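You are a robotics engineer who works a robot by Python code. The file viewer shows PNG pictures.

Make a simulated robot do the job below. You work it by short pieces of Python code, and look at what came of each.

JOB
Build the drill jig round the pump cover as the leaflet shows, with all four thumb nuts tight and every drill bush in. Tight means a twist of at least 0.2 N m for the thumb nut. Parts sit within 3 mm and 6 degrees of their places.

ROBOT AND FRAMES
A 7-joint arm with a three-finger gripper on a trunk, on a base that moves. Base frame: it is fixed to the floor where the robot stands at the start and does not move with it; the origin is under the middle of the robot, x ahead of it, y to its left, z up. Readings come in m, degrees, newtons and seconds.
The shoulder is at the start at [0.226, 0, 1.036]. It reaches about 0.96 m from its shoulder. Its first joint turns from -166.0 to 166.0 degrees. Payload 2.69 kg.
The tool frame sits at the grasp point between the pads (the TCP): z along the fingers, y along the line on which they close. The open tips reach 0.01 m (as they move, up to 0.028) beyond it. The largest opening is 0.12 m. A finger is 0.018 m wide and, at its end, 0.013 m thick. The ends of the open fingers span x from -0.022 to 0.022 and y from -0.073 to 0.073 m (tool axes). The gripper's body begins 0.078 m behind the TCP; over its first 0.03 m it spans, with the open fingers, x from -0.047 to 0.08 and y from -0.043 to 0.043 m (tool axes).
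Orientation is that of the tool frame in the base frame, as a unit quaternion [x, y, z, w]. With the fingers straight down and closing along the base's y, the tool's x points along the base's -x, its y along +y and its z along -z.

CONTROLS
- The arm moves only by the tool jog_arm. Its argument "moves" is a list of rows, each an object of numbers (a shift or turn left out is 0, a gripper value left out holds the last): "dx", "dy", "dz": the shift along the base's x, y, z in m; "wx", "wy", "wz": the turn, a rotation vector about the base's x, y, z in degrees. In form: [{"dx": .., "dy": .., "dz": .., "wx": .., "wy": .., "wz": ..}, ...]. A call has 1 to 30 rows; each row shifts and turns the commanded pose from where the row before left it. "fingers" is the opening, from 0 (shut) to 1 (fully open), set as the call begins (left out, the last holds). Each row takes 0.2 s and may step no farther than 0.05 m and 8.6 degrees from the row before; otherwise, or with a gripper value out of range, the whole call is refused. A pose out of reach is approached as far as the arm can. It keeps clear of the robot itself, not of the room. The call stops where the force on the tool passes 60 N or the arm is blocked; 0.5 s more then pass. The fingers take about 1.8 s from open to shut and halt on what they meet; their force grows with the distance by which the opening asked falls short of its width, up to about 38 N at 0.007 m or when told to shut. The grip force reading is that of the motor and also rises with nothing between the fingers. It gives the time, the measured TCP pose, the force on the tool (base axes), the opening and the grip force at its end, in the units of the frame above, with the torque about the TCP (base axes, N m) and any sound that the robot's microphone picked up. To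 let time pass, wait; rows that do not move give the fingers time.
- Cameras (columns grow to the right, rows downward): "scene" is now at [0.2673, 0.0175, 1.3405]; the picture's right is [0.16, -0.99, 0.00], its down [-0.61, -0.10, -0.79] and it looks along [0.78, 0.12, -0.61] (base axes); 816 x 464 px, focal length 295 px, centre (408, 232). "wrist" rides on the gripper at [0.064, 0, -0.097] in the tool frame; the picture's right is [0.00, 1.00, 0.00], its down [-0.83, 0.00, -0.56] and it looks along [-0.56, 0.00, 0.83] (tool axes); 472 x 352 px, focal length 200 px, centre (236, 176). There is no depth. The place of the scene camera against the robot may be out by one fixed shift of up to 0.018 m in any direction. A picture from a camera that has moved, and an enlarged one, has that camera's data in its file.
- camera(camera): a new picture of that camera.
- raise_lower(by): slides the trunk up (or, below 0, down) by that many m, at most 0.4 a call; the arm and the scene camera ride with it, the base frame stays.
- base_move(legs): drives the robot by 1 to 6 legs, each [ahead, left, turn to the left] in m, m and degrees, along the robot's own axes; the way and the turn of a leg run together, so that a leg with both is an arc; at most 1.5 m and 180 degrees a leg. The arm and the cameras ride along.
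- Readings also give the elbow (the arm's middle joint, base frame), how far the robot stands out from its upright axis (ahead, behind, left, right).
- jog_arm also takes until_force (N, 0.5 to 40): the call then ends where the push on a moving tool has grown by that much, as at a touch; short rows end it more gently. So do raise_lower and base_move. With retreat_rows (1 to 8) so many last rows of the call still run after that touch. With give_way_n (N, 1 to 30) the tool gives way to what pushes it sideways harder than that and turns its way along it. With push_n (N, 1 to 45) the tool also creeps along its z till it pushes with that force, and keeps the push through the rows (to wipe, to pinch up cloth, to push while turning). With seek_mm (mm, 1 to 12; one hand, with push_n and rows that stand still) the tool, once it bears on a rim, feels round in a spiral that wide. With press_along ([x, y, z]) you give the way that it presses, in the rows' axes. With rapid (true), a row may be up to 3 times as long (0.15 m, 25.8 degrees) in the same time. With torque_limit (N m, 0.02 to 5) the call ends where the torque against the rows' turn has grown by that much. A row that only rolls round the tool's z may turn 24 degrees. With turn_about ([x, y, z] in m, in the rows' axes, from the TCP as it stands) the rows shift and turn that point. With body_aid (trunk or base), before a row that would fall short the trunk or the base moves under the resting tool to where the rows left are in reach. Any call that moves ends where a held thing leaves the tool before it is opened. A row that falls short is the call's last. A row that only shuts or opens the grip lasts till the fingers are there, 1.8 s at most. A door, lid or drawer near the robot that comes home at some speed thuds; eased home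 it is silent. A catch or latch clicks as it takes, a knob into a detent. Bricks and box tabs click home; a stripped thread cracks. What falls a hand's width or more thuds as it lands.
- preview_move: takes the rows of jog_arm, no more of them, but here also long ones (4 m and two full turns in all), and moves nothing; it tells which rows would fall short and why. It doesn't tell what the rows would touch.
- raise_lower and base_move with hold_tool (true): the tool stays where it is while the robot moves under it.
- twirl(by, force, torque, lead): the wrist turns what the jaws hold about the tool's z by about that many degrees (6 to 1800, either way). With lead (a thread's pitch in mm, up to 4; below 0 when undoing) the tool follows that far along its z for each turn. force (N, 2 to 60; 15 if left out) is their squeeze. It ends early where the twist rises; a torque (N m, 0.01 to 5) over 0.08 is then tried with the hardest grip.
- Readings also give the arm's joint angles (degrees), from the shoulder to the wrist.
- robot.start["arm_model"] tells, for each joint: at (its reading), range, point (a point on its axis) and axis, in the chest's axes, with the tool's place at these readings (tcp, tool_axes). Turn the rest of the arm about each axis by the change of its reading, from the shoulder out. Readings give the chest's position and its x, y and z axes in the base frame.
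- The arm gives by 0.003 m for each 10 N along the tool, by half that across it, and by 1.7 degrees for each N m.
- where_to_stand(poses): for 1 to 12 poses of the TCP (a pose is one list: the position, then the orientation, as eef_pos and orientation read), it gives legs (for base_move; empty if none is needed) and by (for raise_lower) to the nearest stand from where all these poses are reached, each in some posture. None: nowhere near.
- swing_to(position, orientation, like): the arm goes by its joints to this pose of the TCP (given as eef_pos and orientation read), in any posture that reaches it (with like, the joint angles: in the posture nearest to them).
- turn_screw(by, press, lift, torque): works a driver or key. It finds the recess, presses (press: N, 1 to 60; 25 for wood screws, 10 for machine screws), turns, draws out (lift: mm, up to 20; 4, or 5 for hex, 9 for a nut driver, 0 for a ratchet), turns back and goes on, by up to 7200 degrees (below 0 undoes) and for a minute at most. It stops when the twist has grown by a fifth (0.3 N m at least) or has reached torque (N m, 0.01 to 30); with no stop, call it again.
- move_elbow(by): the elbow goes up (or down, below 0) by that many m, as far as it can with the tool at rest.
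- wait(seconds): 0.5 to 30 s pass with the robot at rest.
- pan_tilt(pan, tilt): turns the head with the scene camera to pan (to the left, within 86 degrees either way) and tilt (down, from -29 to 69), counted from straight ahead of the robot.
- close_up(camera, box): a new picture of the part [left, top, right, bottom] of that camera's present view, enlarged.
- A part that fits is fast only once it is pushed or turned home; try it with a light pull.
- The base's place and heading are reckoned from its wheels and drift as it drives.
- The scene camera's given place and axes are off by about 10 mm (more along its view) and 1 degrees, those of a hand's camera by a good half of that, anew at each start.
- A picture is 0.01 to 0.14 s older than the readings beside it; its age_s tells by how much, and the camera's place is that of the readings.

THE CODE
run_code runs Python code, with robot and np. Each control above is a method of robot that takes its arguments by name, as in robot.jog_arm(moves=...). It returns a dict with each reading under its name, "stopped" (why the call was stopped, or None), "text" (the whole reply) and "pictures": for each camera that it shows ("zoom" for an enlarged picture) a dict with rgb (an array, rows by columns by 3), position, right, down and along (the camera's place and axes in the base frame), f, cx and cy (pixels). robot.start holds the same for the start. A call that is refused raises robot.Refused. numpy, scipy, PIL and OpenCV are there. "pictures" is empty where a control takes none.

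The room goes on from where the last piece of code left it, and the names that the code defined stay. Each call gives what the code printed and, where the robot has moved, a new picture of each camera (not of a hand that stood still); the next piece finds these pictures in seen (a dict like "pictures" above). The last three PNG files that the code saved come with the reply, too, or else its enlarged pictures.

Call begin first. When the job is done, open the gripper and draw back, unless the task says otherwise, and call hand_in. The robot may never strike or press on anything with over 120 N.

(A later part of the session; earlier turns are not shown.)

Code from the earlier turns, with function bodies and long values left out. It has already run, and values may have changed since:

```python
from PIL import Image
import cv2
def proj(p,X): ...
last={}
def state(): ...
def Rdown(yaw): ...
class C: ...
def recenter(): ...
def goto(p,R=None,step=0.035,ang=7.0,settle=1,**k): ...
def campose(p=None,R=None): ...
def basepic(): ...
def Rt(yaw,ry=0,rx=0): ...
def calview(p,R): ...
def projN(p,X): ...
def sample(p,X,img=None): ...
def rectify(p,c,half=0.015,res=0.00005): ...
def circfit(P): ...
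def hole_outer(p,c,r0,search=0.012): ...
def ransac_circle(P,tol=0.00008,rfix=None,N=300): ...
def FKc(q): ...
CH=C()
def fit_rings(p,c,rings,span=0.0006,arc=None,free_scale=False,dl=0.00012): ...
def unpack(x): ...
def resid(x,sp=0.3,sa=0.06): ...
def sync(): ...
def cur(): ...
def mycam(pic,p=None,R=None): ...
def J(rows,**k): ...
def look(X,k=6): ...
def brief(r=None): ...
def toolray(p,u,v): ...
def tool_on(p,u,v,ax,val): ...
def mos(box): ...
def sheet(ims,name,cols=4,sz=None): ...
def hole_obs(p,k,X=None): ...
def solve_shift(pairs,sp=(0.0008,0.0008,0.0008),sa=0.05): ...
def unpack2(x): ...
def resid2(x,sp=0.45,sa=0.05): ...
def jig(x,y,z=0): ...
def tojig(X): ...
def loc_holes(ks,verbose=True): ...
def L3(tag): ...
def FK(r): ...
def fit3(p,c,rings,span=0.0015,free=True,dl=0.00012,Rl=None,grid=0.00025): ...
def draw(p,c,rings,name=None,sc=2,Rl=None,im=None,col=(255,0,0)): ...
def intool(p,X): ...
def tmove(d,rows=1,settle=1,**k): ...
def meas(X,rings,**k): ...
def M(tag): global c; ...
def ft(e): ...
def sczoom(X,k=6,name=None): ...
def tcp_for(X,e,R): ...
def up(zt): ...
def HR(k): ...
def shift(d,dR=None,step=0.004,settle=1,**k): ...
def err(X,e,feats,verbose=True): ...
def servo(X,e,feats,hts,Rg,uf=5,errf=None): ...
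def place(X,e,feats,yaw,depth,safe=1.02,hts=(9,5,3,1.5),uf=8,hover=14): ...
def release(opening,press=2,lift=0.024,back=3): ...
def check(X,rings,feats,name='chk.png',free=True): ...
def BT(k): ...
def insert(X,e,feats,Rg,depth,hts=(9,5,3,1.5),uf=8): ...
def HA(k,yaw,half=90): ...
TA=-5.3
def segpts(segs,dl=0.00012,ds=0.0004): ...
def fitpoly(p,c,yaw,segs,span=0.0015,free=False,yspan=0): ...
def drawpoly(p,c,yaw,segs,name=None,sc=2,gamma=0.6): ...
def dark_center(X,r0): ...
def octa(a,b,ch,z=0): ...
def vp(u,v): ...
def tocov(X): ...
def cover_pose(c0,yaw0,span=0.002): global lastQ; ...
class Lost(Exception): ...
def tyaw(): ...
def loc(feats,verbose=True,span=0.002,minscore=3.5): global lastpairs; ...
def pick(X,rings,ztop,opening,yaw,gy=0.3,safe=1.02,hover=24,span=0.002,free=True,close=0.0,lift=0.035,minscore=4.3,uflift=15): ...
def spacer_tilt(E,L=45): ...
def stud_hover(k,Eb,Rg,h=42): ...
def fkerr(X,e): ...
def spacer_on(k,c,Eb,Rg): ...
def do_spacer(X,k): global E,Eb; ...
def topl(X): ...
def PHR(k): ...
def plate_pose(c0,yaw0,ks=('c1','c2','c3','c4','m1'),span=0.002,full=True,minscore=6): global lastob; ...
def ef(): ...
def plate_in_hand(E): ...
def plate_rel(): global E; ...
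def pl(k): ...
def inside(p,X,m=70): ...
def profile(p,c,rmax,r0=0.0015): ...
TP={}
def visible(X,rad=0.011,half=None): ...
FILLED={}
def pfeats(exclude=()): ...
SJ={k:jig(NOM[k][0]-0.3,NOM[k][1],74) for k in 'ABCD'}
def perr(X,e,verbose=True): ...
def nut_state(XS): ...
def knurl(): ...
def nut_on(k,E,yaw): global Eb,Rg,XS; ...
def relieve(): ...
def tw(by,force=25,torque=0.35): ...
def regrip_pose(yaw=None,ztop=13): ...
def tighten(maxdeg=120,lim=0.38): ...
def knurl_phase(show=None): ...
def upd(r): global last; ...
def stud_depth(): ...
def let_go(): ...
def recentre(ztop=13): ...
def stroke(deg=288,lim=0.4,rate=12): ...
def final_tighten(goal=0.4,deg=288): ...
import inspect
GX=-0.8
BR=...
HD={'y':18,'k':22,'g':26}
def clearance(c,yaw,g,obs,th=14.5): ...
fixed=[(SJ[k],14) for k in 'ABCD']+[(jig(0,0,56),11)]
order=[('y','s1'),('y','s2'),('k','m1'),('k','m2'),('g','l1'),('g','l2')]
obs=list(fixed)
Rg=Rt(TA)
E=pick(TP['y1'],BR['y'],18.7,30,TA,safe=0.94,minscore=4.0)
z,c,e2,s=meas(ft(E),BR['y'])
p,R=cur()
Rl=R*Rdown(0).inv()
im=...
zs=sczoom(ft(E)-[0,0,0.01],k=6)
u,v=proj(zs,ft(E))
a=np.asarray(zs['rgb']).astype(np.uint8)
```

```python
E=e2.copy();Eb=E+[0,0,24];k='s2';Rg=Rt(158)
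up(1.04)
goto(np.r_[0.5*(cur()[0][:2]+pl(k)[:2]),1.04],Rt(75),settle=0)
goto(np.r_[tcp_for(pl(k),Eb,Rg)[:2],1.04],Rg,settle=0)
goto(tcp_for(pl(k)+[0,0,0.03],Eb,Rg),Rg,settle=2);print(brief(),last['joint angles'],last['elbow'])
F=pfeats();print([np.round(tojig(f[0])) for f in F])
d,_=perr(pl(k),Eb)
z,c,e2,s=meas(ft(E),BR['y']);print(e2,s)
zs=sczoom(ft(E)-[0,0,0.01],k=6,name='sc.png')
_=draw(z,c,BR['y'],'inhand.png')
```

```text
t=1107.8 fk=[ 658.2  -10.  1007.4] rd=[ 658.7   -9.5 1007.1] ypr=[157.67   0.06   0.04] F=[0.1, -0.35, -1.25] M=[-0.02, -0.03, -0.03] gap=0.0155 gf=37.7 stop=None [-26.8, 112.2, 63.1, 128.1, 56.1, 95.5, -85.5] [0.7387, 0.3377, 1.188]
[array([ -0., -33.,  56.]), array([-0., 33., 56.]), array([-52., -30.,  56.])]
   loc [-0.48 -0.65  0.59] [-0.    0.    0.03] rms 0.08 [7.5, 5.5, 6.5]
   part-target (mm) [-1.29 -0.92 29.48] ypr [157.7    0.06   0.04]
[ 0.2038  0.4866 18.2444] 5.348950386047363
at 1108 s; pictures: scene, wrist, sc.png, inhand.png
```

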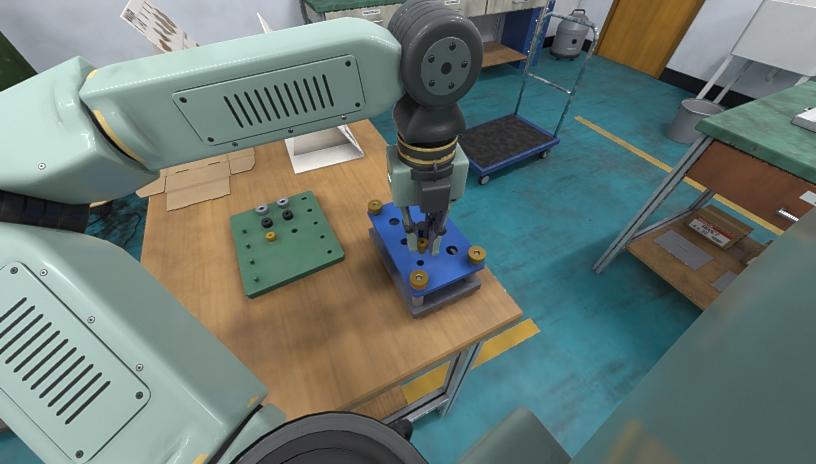

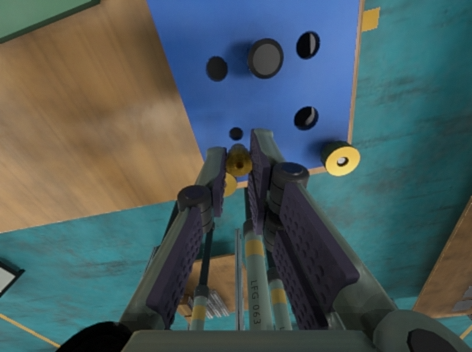

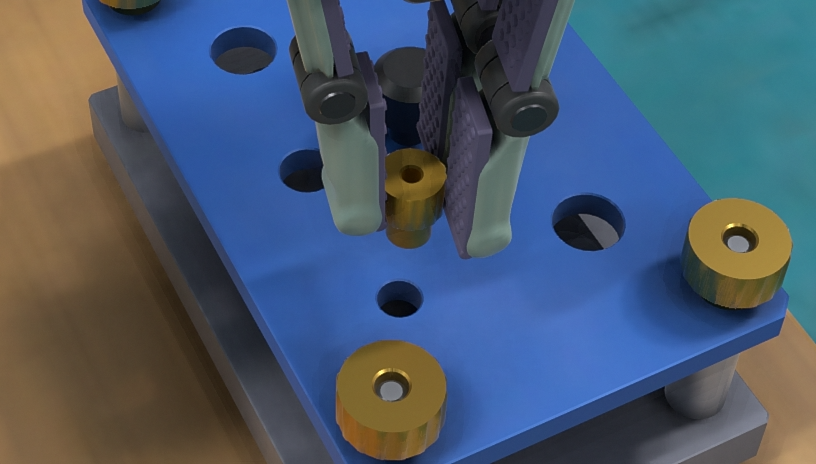

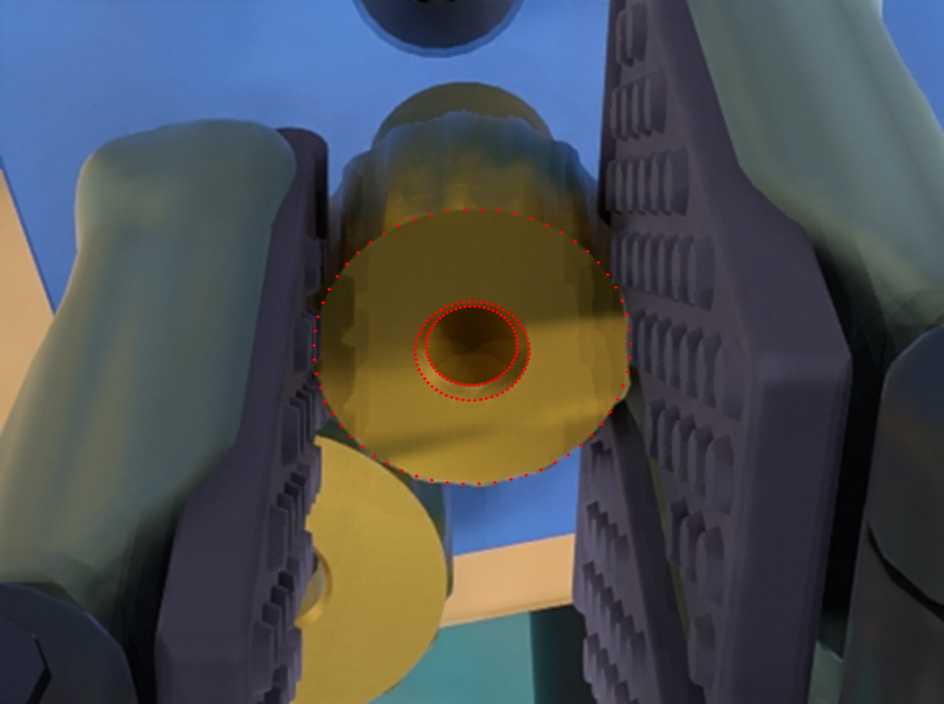

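```python
def shank2(z,c,zs,col,rs):
    # scene camera: shift so that the top centre agrees
    o=zs['position'];u,v=proj(zs,c)
    best=None
    cs,s=fit3(zs,c,BR[col][:2],span=0.008,free=False,grid=0.0005);
    zs2=dict(zs);zs2['position']=o+(c-cs)
    out=[]
    for pic in(z,zs2):
        h=pic['position']-c;a=np.degrees(np.arctan2(h[1],h[0]));rg=[(rs,0,(a-62,a+62))]
        cb,sb=fit3(pic,c-[0,0,0.023],rg,span=0.0012,free=False,grid=0.0002)
        dv=cb-pic['position'];dv/=np.linalg.norm(dv);out.append((pic,cb,dv,sb,rg))
    A=sum(np.eye(3)-np.outer(d,d) for _,_,d,_,_ in out);b=sum((np.eye(3)-np.outer(d,d))@cb for _,cb,d,_,_ in out)
    Xb=np.linalg.solve(A,b)
    print('scene top score',round(s,1),'arcs',[round(o_[3],1) for o_ in out],'each',[np.round(intool(z,o_[1]),2) for o_ in out],'tri',np.round(intool(z,Xb),2),'top',np.round(intool(z,c),2))
    im=draw(zs2,c,BR[col][:2],sc=4);im=draw(zs2,out[1][1],out[1][4],sc=4,im=im);u,v=proj(zs2,c-[0,0,0.01])
    Image.fromarray(im[int(v*4)-320:int(v*4)+320,int(u*4)-320:int(u*4)+320]).save('b.png')
    im=draw(z,c,BR[col]);draw(z,out[0][1],out[0][4],im=im,name='a.png')
    return intool(z,Xb)
for rs in (0.0057,0.0059): _=shank2(z,c,zs,'y',rs)
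```

```text
scene top score 4.4 arcs [np.float64(8.9), np.float64(5.8)] each [array([ 0.2 ,  0.39, 41.24]), array([ 0.31,  0.58, 41.24])] tri [ 0.23  0.47 41.13] top [ 0.2   0.49 18.24]
scene top score 4.4 arcs [np.float64(9.1), np.float64(5.8)] each [array([-0.05,  0.42, 41.24]), array([ 0.57,  0.6 , 41.24])] tri [ 0.19  0.45 40.74] top [ 0.2   0.49 18.24]
at 1108 s; pictures: b.png, a.png
```

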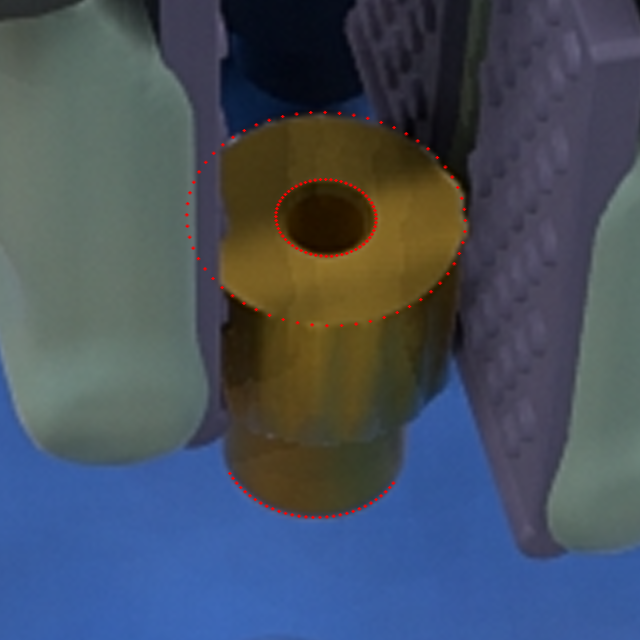

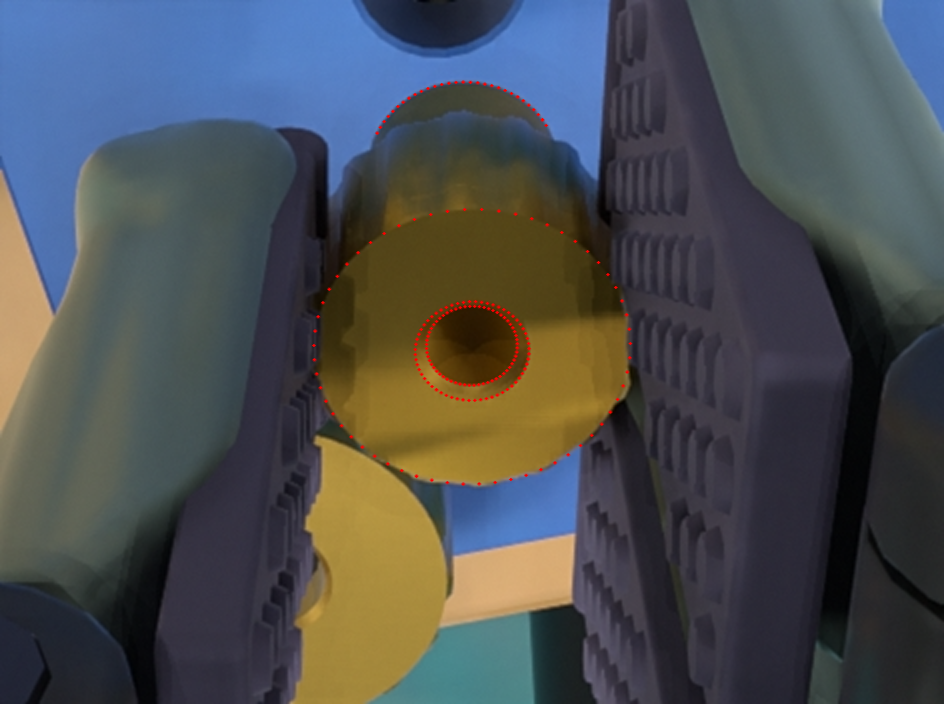

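```python
def bush_in(k,E,hts=(16,8,4,1.5),errf=None):
    Eb=E+[0,0,24];X=pl(k);ef=errf or (lambda:perr(X,Eb))
    d=servo(None,Eb,None,hts,Rg,errf=ef)
    if last['stopped']: raise Lost('early touch')
    for i in range(3):
        if np.linalg.norm(d[:2])<0.00055: break
        shift(-d*np.array([0.6,0.6,0]));d,_=ef()
    n=int(np.ceil(d[2]*1000+12+2.5))
    r=J([{'dz':-0.001}]*n,until_force=6);print(brief());state();print(brief());d,_=ef()
    return d
FILLED['s2']=(pl('s2')+[0,0,1.0],BR['y'])   # hidden under the hand: never use it as a mark while inserting
print(visible(FILLED['s2'][0],0.008));del FILLED['s2']
def perr(X,e,verbose=True):
    F=[f for f in pfeats() if np.linalg.norm((f[0]-X)[:2])>0.005]
    if len(F)>3: F=sorted(F,key=lambda f:np.linalg.norm(f[0]-X))[:3]
    return err(X,e,F,verbose)
E=e2.copy()
d=bush_in('s2',E)
_=sczoom(pl('s2'),name='sc.png')
```

```text
True
   loc [-0.48 -0.65  0.59] [-0.    0.    0.03] rms 0.07 [7.6, 5.4, 6.3]
   part-target (mm) [-1.28 -0.93 29.45] ypr [157.7    0.06   0.04]
   loc [-0.57 -0.5   0.3 ] [0.   0.   0.08] rms 0.12 [7.7, 5.6, 6.7]
   part-target (mm) [ 0.59  0.41 15.52] ypr [158.11   0.02  -0.03]
   loc [-0.35 -0.53 -0.07] [ 0.   -0.    0.05] rms 0.12 [7.8, 5.5, 6.9]
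   part-target (mm) [0.96 0.03 7.24] ypr [158.11   0.02   0.03]
   loc [-0.45 -0.26 -0.03] [0.   0.   0.06] rms 0.1 [7.6, 5.4, 6.8]
   part-target (mm) [0.11 0.52 4.34] ypr [158.11   0.06  -0.01]
   loc [ 0.06 -0.44  0.5 ] [ 0.   -0.01  0.14] rms 0.15 [8.3, 5.8, 7.0]
   part-target (mm) [0.2  0.44 1.59] ypr [158.08  -0.02   0.03]
t=1115.1 fk=[658.9  -9.4 966.9] rd=[659.7  -8.5 966.2] ypr=[157.95   0.02   0.03] F=[0.6, 0.1, -0.6] M=[0.01, -0.01, 0.01] gap=0.0155 gf=37.9 stop=stopped in row 17: the force on the tool changed by as much as was asked; the commanded pose now lies on the row's line, as far along as the tool got
t=1115.6 fk=[659.5  -9.4 966.7] rd=[659.8  -8.6 966.2] ypr=[158.07  -0.05   0.02] F=[-0.33, 0.08, -0.03] M=[0.01, -0.01, 0.04] gap=0.0155 gf=37.8 stop=None
   loc [-0.3  -0.49  0.47] [ 0.   -0.02  0.03] rms 0.16 [8.4, 5.6, 7.0]
   part-target (mm) [  0.1   -0.17 -11.34] ypr [158.11  -0.04   0.01]
at 1116 s; pictures: scene, wrist, sc.png
```

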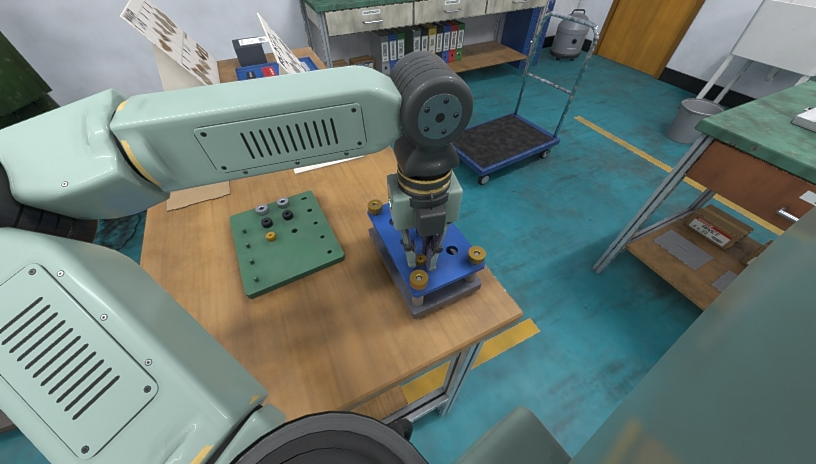

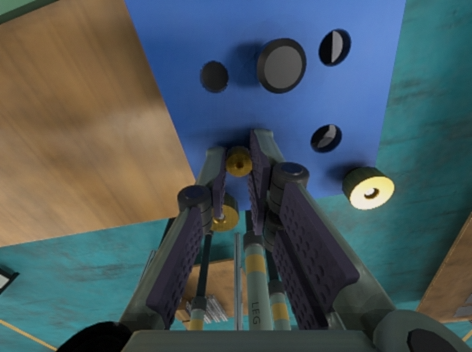

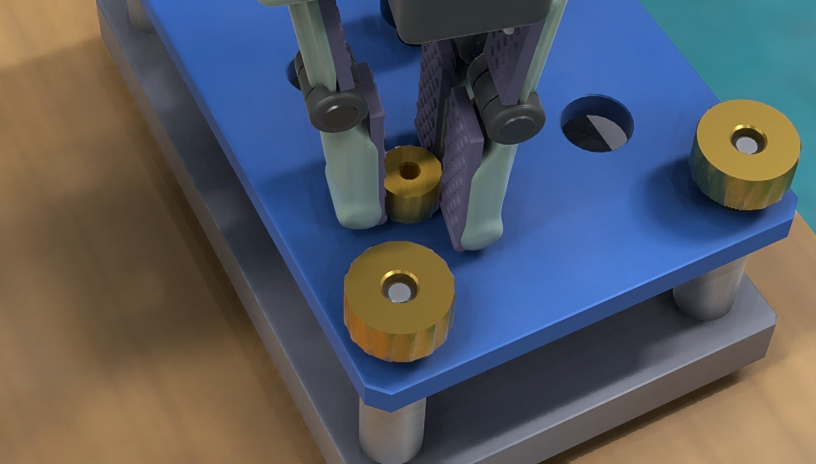

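```python
release(28,press=2,lift=0.032,back=1)
def bcheck(k,col):
    F=[f for f in pfeats() if np.linalg.norm((f[0]-pl(k))[:2])>0.005]
    c=check(pl(k)+[0,0,0.012],BR[col],F)
    print('  off place (mm)',np.round((c-pl(k)-[0,0,0.012])*1000,2));return c
c=bcheck('s2','y');FILLED['s2']=(pl('s2')+[0,0,0.012],BR['y'])
_=sczoom(pl('s2'),name='sc.png')
```

```text
press t=1116.5 fk=[659.7  -9.5 965.9] rd=[660.1  -8.5 965.9] ypr=[158.03   0.08  -0.  ] F=[0.35, 0.62, 1.93] M=[0.0, 0.01, -0.01] gap=0.0155 gf=37.6 stop=None
open t=1117.8 fk=[659.2  -9.6 966.4] rd=[660.1  -8.4 965.9] ypr=[157.99   0.05   0.06] F=[-0.05, 0.13, 0.29] M=[0.02, 0.0, 0.02] gap=0.0276 gf=0.1 stop=None
t=1119.5 fk=[658.6  -9.8 997.9] rd=[658.8  -9.7 996.5] ypr=[157.98   0.06  -0.01] F=[-0.4, -0.8, 0.4] M=[-0.02, 0.01, -0.01] gap=0.0276 gf=0.1 stop=None
   loc [-0.34 -0.49  0.14] [ 0.   -0.    0.09] rms 0.14 [7.8, 5.5, 6.6]
check [-52.37  30.03  67.55] 5.7
  off place (mm) [-0.07  0.04 -0.45]
at 1119 s; pictures: scene, wrist, chk.png, sc.png
```

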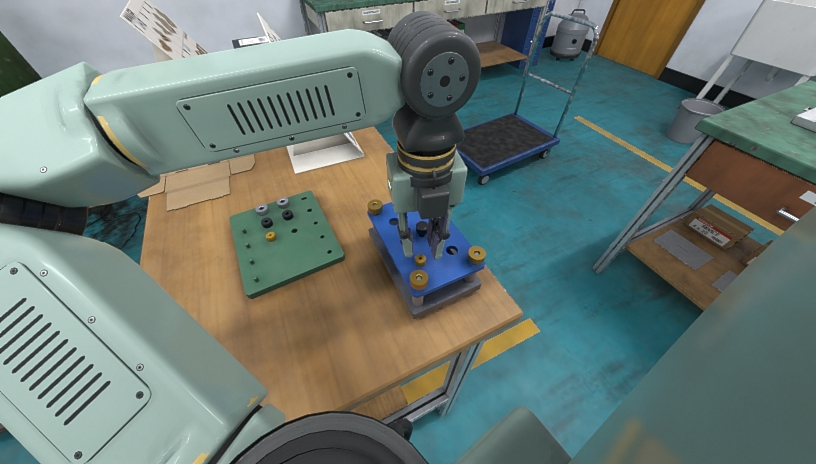

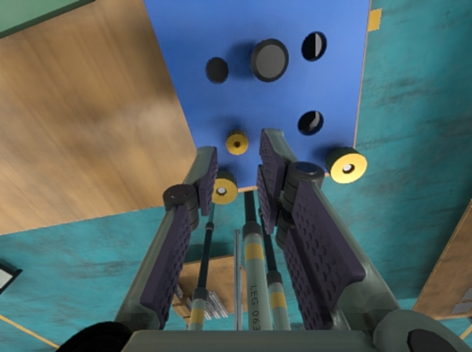

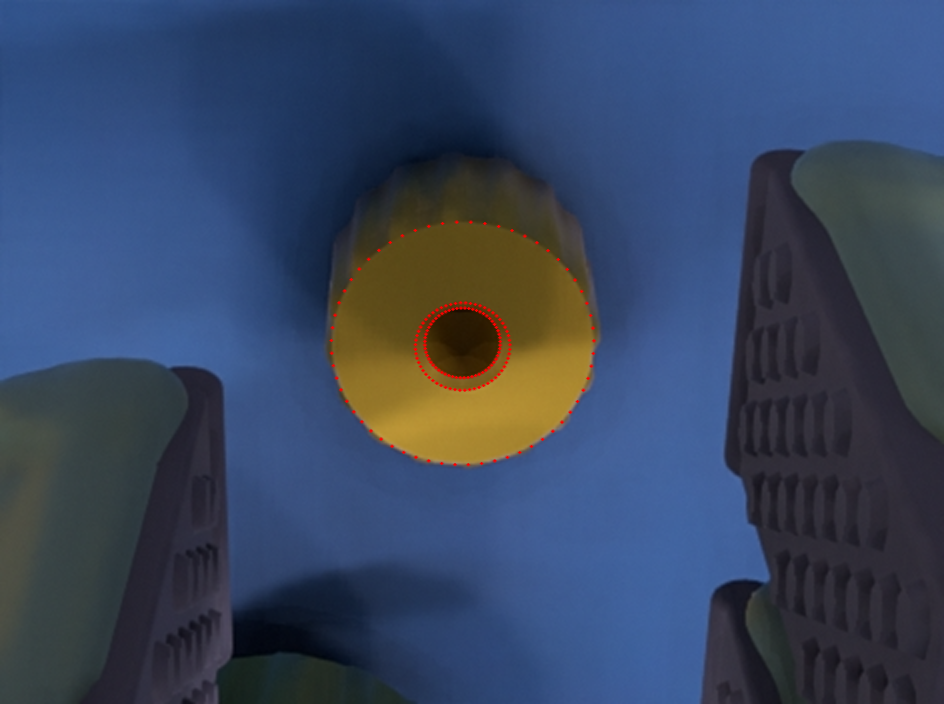

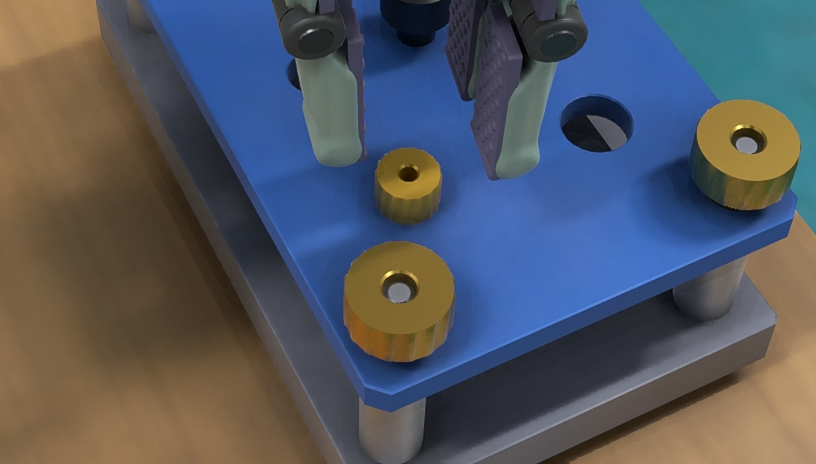

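```python
def via(xy,yaw,z=1.04,**k):
    """travel at height z, turning the long way if need be (yaw counted without wrapping)"""
    up(z);p,_=cur();y0=tyaw()
    j7=last['joint angles'][6]
    y0=min((y0-360,y0,y0+360),key=lambda a:abs(80-a-j7))
    n=int(max(1,np.ceil(abs(yaw-y0)/100)))
    for i in range(1,n+1):
        q=p[:2]+(np.array(xy)-p[:2])*i/n
        r=goto(np.r_[q,z],Rt(y0+(yaw-y0)*i/n),settle=0,**k)
        if r['stopped']: raise Lost('travel stopped '+brief())
def bush_over(k,E,yaw,col,h=0.03):
    global Rg
    Rg=Rt(yaw);Eb=E+[0,0,24]
    via(tcp_for(pl(k),Eb,Rg)[:2],yaw)
    goto(tcp_for(pl(k)+[0,0,h],Eb,Rg),Rg,settle=2);print(brief(),last['joint angles'],last['elbow'])
    print([np.round(tojig(f[0])) for f in pfeats()])
    d,_=perr(pl(k),Eb)
    z,c,e2,s=meas(ft(E),BR[col]);print('in hand',e2,s)
    pic=z;hh=pic['position']-c;a=np.degrees(np.arctan2(hh[1],hh[0]));rg=[(HD[col]*5e-4-0.0033,0,(a-55,a+55))]
    cb,sb=fit3(pic,c-[0,0,0.023],rg,span=0.0012,free=False,grid=0.0002);print('shank end',intool(z,cb),round(sb,1))
    im=draw(z,c,BR[col]);draw(z,cb,rg,im=im,name='inhand.png')
    return e2,intool(z,cb)
via(TP['y2'][:2],TA,fingers=30/120)
E=pick(TP['y2'],BR['y'],18.7,30,TA,safe=1.0,minscore=4.0)
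E,Es=bush_over('s1',E,-22,'y')
_=sczoom(ft(E)-[0,0,0.02],name='sc.png')
```

```text
pick err [ 2.17  1.03 23.75] score 5.0 X [920.7 174.7 878.4]
   pick err [-0.31  0.13 15.93] score 4.9 X [920.9 175.4 878.7]
   pick err [-0.01  0.17  8.42] score 5.0 X [920.3 175.7 878.1]
   pick err [-1.49  0.08  0.05] score 5.5 X [920.7 175.9 878.1]
   pick err [ 0.09 -0.4   0.06] score 5.5 X [920.5 175.2 877.7]
closed t=1133.3 fk=[920.1 174.3 896.4] rd=[921.1 175.8 896.5] ypr=[-5.48  0.12 -0.01] F=[0.34, -0.1, -0.39] M=[0.03, 0.0, 0.0] gap=0.0161 gf=38.1 stop=None
t=1134.4 fk=[920.4 175.8 907.9] rd=[921.2 176.3 908.5] ypr=[-5.44  0.18  0.02] F=[0.0, 0.3, 0.1] M=[0.0, 0.01, -0.02] gap=0.0161 gf=37.4 stop=None
t=1135.4 fk=[920.3 174.4 932.6] rd=[920.8 174.1 933. ] ypr=[-5.38  0.11 -0.02] F=[0.2, -0.6, 0.0] M=[0.01, -0.03, 0.02] gap=0.0161 gf=38.1 stop=None
in hand [ 0.4929  0.4074 18.3486] 5.371042251586914
t=1140.1 fk=[ 755.5  -84.1 1008.3] rd=[ 756.1  -83.6 1007.4] ypr=[-22.24   0.24   0.15] F=[-0.13, -0.43, -1.02] M=[-0.02, -0.01, -0.02] gap=0.0161 gf=37.9 stop=None [-15.2, 113.0, 75.2, 106.7, 63.4, 96.7, 106.7] [0.7609, 0.2736, 1.1855]
[array([ -0., -33.,  56.]), array([-0., 33., 56.]), array([52., 30., 56.])]
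   loc [ 0.19 -0.38 -0.74] [-0.01  0.    0.05] rms 0.18 [6.3, 6.8, 5.1]
   part-target (mm) [ 2.11  1.07 28.92] ypr [-22.19   0.24   0.14]
in hand [ 0.0507  0.4502 19.0995] 5.325985431671143
shank end [ 0.1534  0.5885 42.1006] 6.8
at 1140 s; pictures: scene, wrist, inhand.png, sc.png
```

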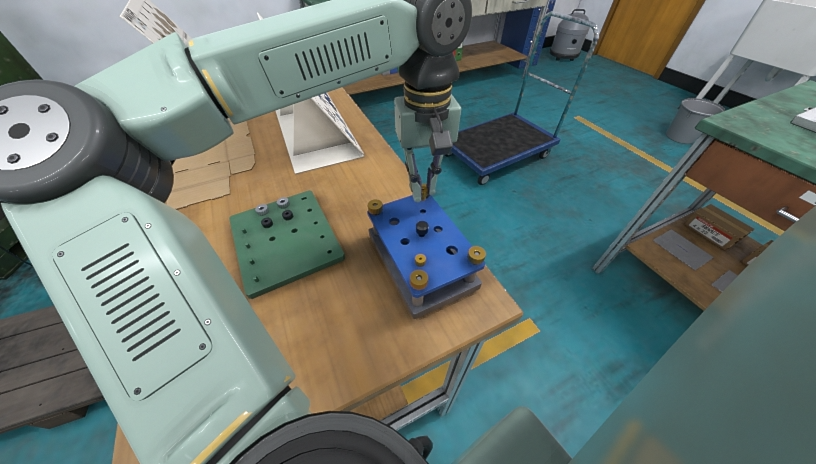

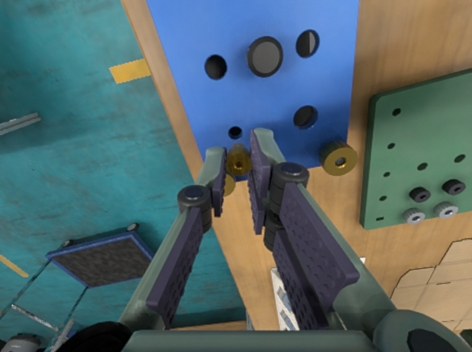

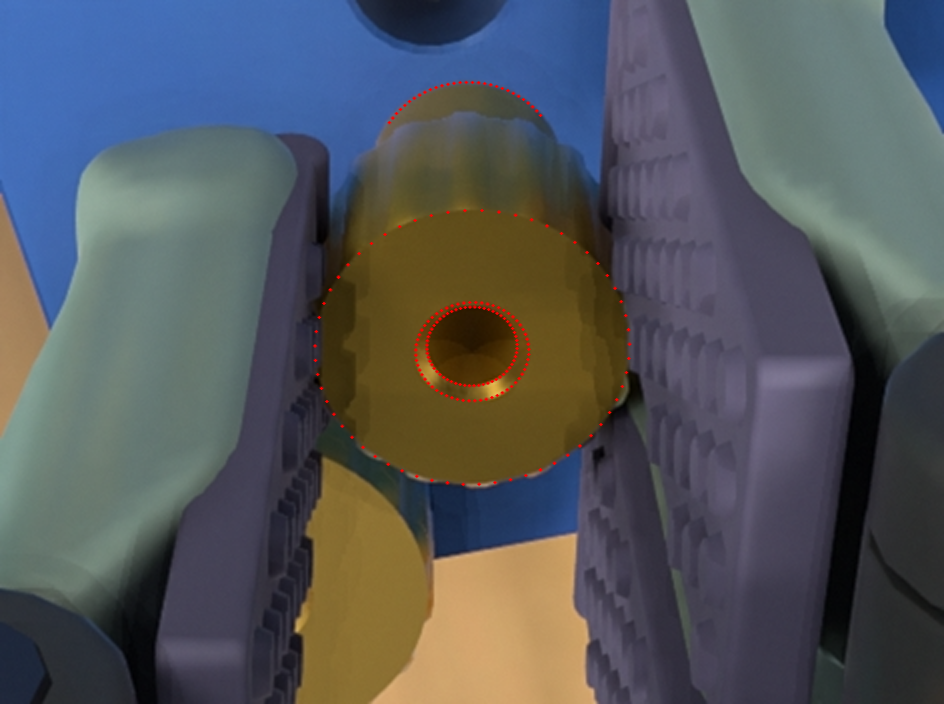

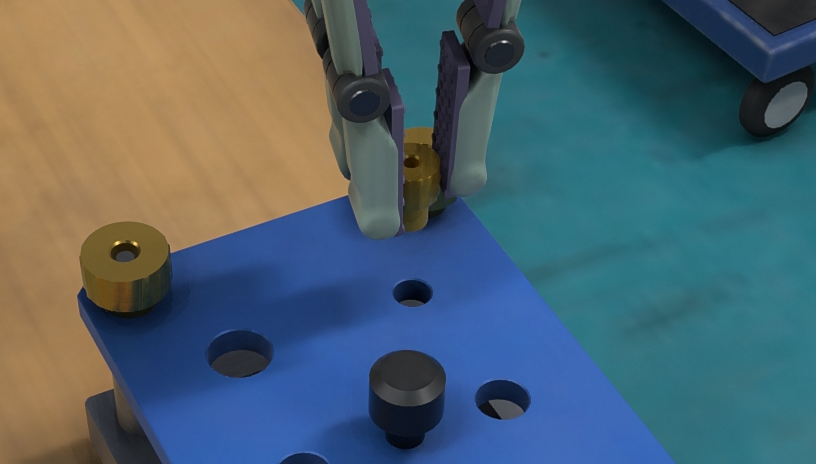

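```python
E=np.array([0.35,0.52,18.7])
d=bush_in('s1',E)
_=sczoom(pl('s1'),name='sc.png')
if d[2]<-0.0102:
    release(28,press=2,lift=0.032,back=1)
    c=bcheck('s1','y');FILLED['s1']=(pl('s1')+[0,0,0.012],BR['y'])
    _=sczoom(pl('s1'),name='sc.png')
```

```text
loc [ 0.19 -0.38 -0.74] [-0.01  0.    0.05] rms 0.18 [6.4, 7.0, 5.1]
   part-target (mm) [ 2.29  1.12 28.56] ypr [-22.19   0.24   0.14]
   loc [-0.28 -0.94 -0.83] [-0.    0.01 -0.03] rms 0.22 [6.2, 6.7, 5.2]
   part-target (mm) [-0.32 -0.39 14.65] ypr [-22.13  -0.16  -0.32]
   loc [-0.4  -1.22 -1.11] [-0.01  0.01  0.02] rms 0.26 [6.0, 6.7, 5.2]
   part-target (mm) [-0.19 -0.12  8.45] ypr [-21.75   0.14   0.17]
   loc [ 0.2  -0.64 -0.68] [-0.    0.    0.01] rms 0.22 [6.3, 6.9, 5.4]
   part-target (mm) [-0.2   0.18  4.19] ypr [-21.87   0.13  -0.02]
   loc [-0.06 -0.54 -1.38] [-0.   -0.01  0.  ] rms 0.25 [5.7, 6.5, 5.1]
   part-target (mm) [ 0.32 -0.06  1.22] ypr [-21.87   0.05  -0.06]
t=1147.1 fk=[753.6 -84.9 967.2] rd=[753.7 -85.2 965.9] ypr=[-21.85   0.2   -0.06] F=[-0.8, 0.8, 4.8] M=[0.01, 0.07, 0.02] gap=0.0161 gf=37.8 stop=None
t=1147.6 fk=[753.6 -84.9 967.2] rd=[753.6 -85.2 965.9] ypr=[-21.85   0.2   -0.06] F=[-0.19, 0.24, 5.03] M=[0.03, 0.06, 0.03] gap=0.0161 gf=37.9 stop=None
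   loc [-0.23 -0.71 -0.48] [-0.    0.    0.01] rms 0.15 [6.5, 7.3, 5.4]
   part-target (mm) [ -0.02  -0.17 -12.29] ypr [-21.84   0.2   -0.07]
press t=1148.5 fk=[753.4 -85.2 967. ] rd=[753.6 -85.2 965.9] ypr=[-21.94   0.09  -0.1 ] F=[-0.16, 0.37, 9.09] M=[-0.01, 0.04, 0.01] gap=0.0161 gf=37.8 stop=None
open t=1150.0 fk=[753.1 -85.1 967.9] rd=[753.7 -85.3 966. ] ypr=[-21.88   0.07  -0.04] F=[-0.02, 0.37, 0.08] M=[0.02, 0.0, 0.02] gap=0.028 gf=0.2 stop=None
t=1151.7 fk=[753.  -84.7 996.1] rd=[754.1 -84.8 995.1] ypr=[-21.9    0.11  -0.04] F=[-0.5, -0.1, 0.0] M=[0.0, -0.02, 0.03] gap=0.028 gf=0.1 stop=None
   loc [ 0.25 -0.75 -1.02] [-0.01 -0.    0.05] rms 0.15 [6.3, 6.8]
check [ 51.79 -30.19  67.87] 5.7
  off place (mm) [ 0.06 -0.2  -0.13]
at 1152 s; pictures: scene, wrist, chk.png, sc.png
```

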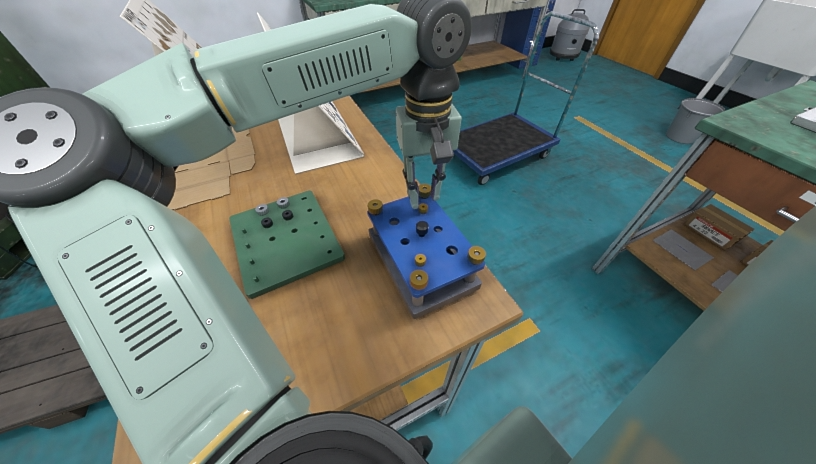

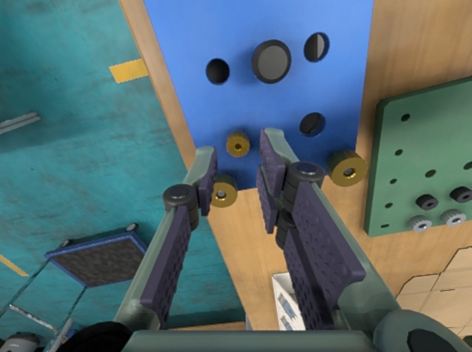

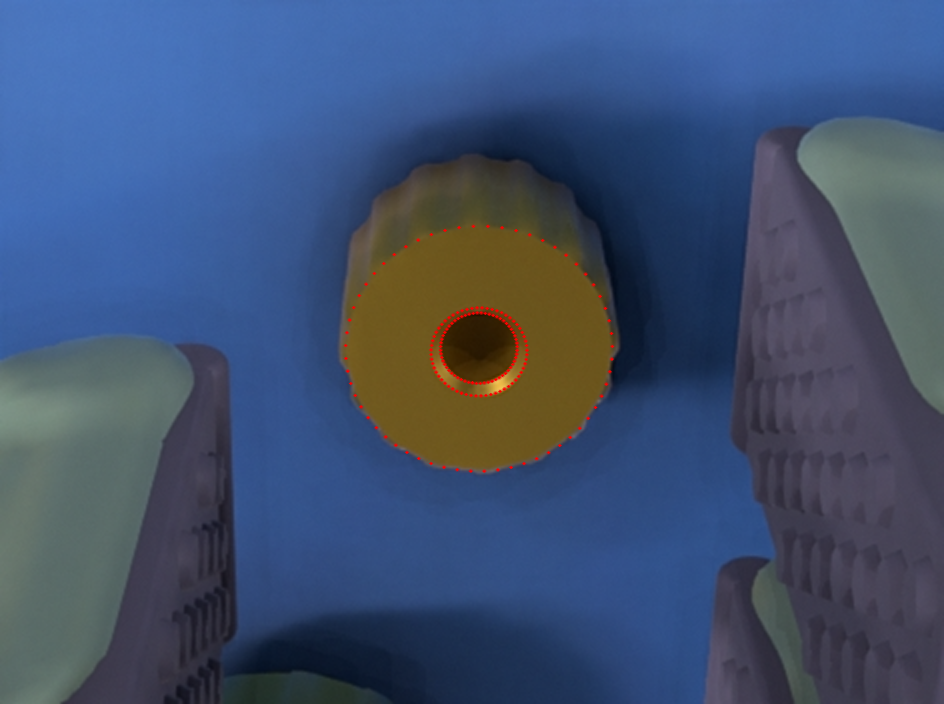

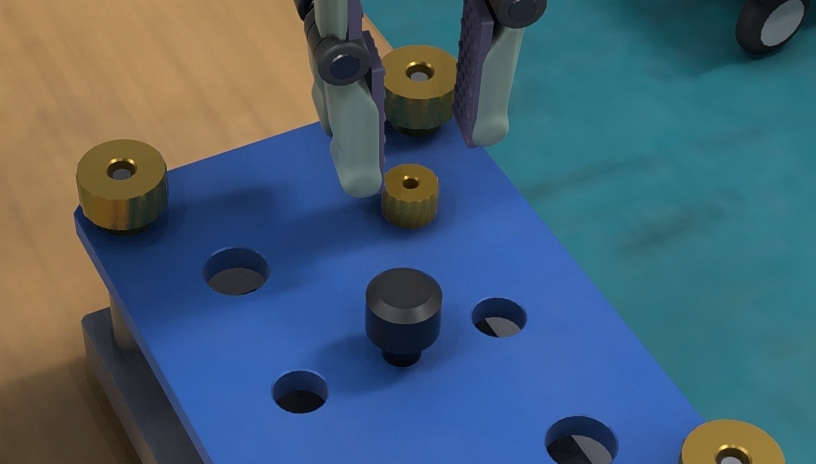

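```python
via(TP['k2'][:2],TA,fingers=31/120)
E0=pick(TP['k2'],BR['k'],18.7,31,TA,safe=1.0,minscore=3.6)
E,Es=bush_over('m2',E0,72,'k')
_=sczoom(ft(E)-[0,0,0.02],name='sc.png')
```

```text
pick err [-0.32  0.05 24.68] score 4.2 X [964.6 170.4 877.9]
   pick err [-0.52 -0.29 14.42] score 4.1 X [964.8 170.3 877.9]
   pick err [0.23 0.62 7.01] score 4.5 X [964.7 170.5 877.9]
   pick err [ 0.57  0.38 -0.95] score 4.8 X [965.  170.  878.2]
closed t=1161.8 fk=[964.8 170.1 895.9] rd=[964.1 170.5 895.4] ypr=[-5.23  0.18  0.12] F=[-0.02, 0.24, -0.09] M=[0.0, -0.01, -0.02] gap=0.0201 gf=37.7 stop=None
t=1163.1 fk=[963.2 171.  907.9] rd=[963.8 172.  906.2] ypr=[-5.27  0.26  0.14] F=[0.0, 0.7, -0.1] M=[-0.02, 0.0, 0.01] gap=0.0201 gf=38.0 stop=None
t=1164.0 fk=[964.3 170.6 930.8] rd=[963.9 170.2 930.6] ypr=[-5.29  0.31  0.1 ] F=[0.6, -0.7, -0.7] M=[0.0, 0.01, 0.02] gap=0.0201 gf=37.8 stop=None
in hand [-0.3573  0.0718 17.81  ] 4.209476470947266
t=1168.7 fk=[ 713.3  -15.9 1007.8] rd=[ 713.4  -15.6 1005.7] ypr=[71.82  0.02 -0.18] F=[0.5, -0.03, -1.45] M=[0.01, 0.02, 0.01] gap=0.0201 gf=37.6 stop=None [-27.4, 112.4, 67.7, 120.9, 59.5, 96.0, 9.1] [0.7416, 0.3412, 1.1828]
[array([ 52., -30.,  68.]), array([-52.,  30.,  68.]), array([ -0., -33.,  56.]), array([-52., -30.,  56.])]
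   loc [-0.89  0.2  -1.76] [ 0.01 -0.01  0.11] rms 0.2 [9.6, 5.5, 6.0]
   part-target (mm) [ 1.66 -0.44 28.  ] ypr [71.93  0.01 -0.18]
in hand [-0.2134  0.0488 17.4978] 4.70497465133667
shank end [-0.0425 -0.0377 40.4983] 6.2
at 1169 s; pictures: scene, wrist, inhand.png, sc.png
```

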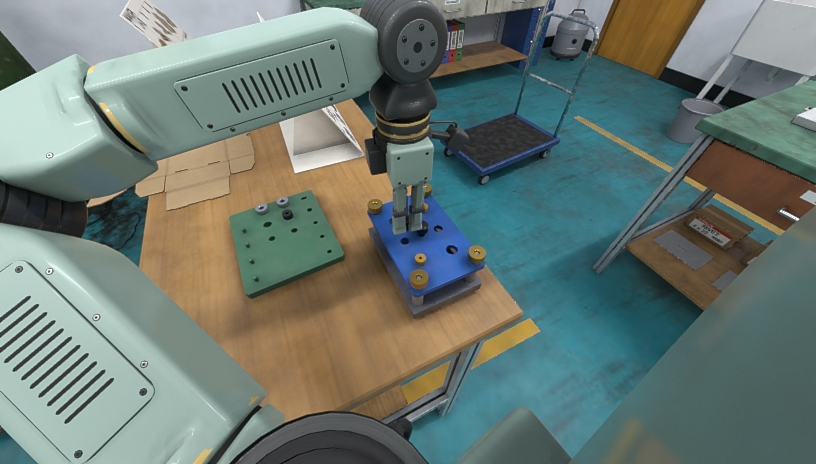

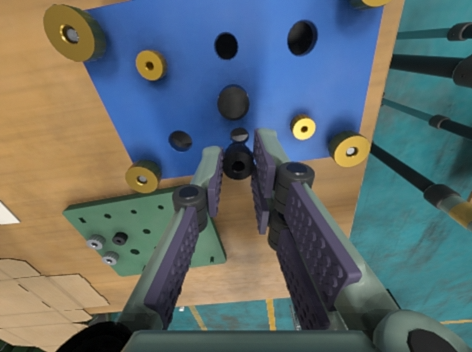

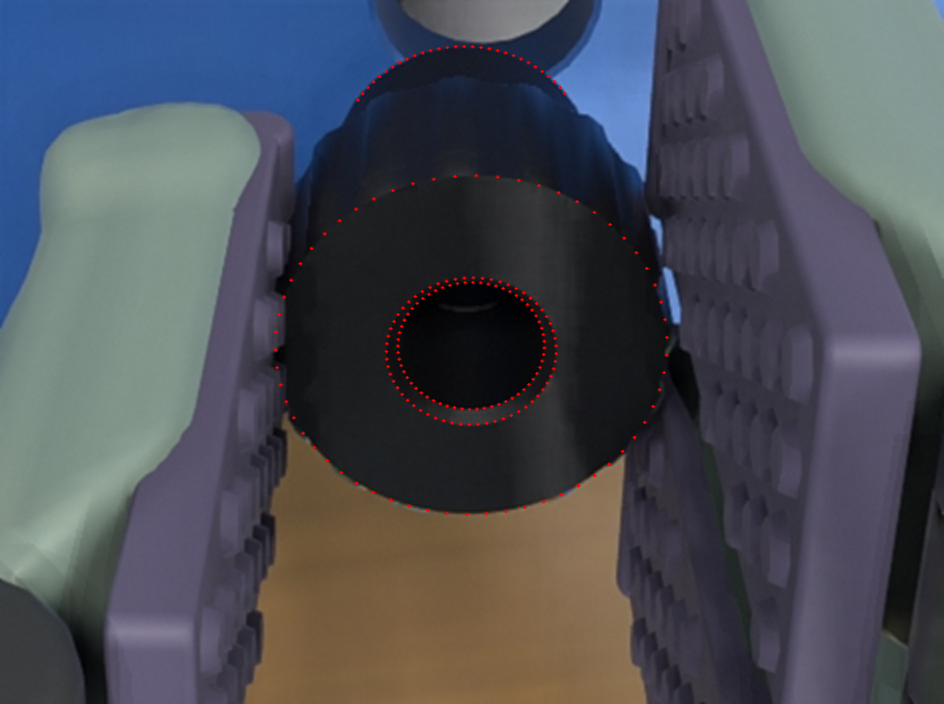

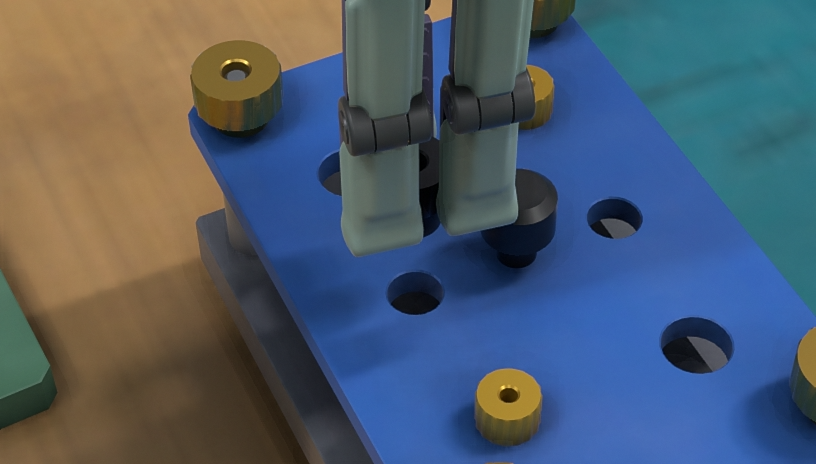

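```python
src=inspect.getsource(loc).replace('>0.0025','>0.004');exec(src)
print(last['chest position'],last['trunk travel left (down, up)']);CH.p[2]=1.037
E=np.array([-0.25,0.02,17.8])
d=bush_in('m2',E)
_=sczoom(pl('m2'),name='sc.png')
if d[2]<-0.0102:
    release(30,press=1 if last.get('mean force',[0,0,0])[2]>3 else 2,lift=0.036,back=1)
    c=bcheck('m2','k');FILLED['m2']=(pl('m2')+[0,0,0.012],BR['k'])
    _=sczoom(pl('m2'),name='sc.png')
```

```text
[0.3346, 0.216, 1.0367] [-0.614, -0.001]
   loc [-0.89  0.06 -0.63] [ 0.01 -0.    0.04] rms 0.22 [10.0, 5.8, 6.2]
   part-target (mm) [ 1.67 -0.71 28.15] ypr [71.85  0.01 -0.18]
   loc [-0.18 -0.74  0.05] [ 0.   -0.    0.04] rms 0.2 [5.3, 10.1, 6.1]
   part-target (mm) [ 0.65  0.45 15.99] ypr [72.31 -0.07 -0.05]
   loc [ 0.26 -0.26 -0.36] [ 0.01 -0.01  0.12] rms 0.19 [5.3, 6.1, 6.8]
   part-target (mm) [0.42 0.71 7.12] ypr [72.28 -0.01 -0.01]
   loc [-0.36 -0.14 -0.7 ] [-0.    0.    0.13] rms 0.09 [7.3, 5.9, 6.8]
   part-target (mm) [-0.51 -0.15  4.73] ypr [72.39  0.27  0.38]
   loc [-0.36 -0.32 -0.49] [-0.01  0.    0.13] rms 0.16 [7.3, 6.0, 6.7]
   part-target (mm) [-0.73 -0.45  2.49] ypr [71.83  0.19  0.25]
   loc [-0.08  0.1  -0.77] [-0.    0.    0.15] rms 0.08 [7.2, 6.0, 6.7]
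   part-target (mm) [-0.05  0.45  2.21] ypr [71.85  0.18  0.25]
t=1176.6 fk=[711.1 -14.4 965.4] rd=[711.1 -15.  965.4] ypr=[71.66  0.11  0.25] F=[-0.1, 1.0, 5.0] M=[0.02, 0.02, 0.01] gap=0.0201 gf=38.2 stop=None
t=1177.1 fk=[711.1 -14.4 965.4] rd=[711.1 -15.  965.4] ypr=[71.66  0.11  0.25] F=[0.46, 0.11, 5.04] M=[0.04, 0.01, -0.02] gap=0.0201 gf=37.7 stop=None
   loc [-0.34 -0.37  0.11] [-0.01  0.01  0.19] rms 0.3 [7.4, 6.5, 8.0]
   part-target (mm) [ -0.26   0.38 -12.59] ypr [71.86  0.13  0.25]
press t=1177.8 fk=[711.1 -14.4 965.4] rd=[711.1 -15.  965.4] ypr=[71.66  0.11  0.25] F=[0.5, 0.45, 7.88] M=[-0.01, 0.01, 0.0] gap=0.0201 gf=37.4 stop=None
open t=1179.3 fk=[710.8 -14.2 965.6] rd=[711.  -15.2 965.4] ypr=[71.66  0.05  0.28] F=[-0.11, -0.35, -0.06] M=[-0.03, 0.0, 0.03] gap=0.0294 gf=0.4 stop=None
t=1181.1 fk=[710.  -14.8 998.2] rd=[710.3 -15.9 997. ] ypr=[71.67  0.19  0.28] F=[-0.5, 0.4, 0.9] M=[-0.01, -0.03, -0.02] gap=0.0294 gf=0.1 stop=None
   loc [ 0.06 -0.47 -0.61] [-0.01  0.    0.15] rms 0.16 [7.1, 5.8, 6.5]
check [-0.52 33.01 67.63] 5.0
  off place (mm) [-0.22  0.05 -0.37]
at 1181 s; pictures: scene, wrist, chk.png, sc.png
```

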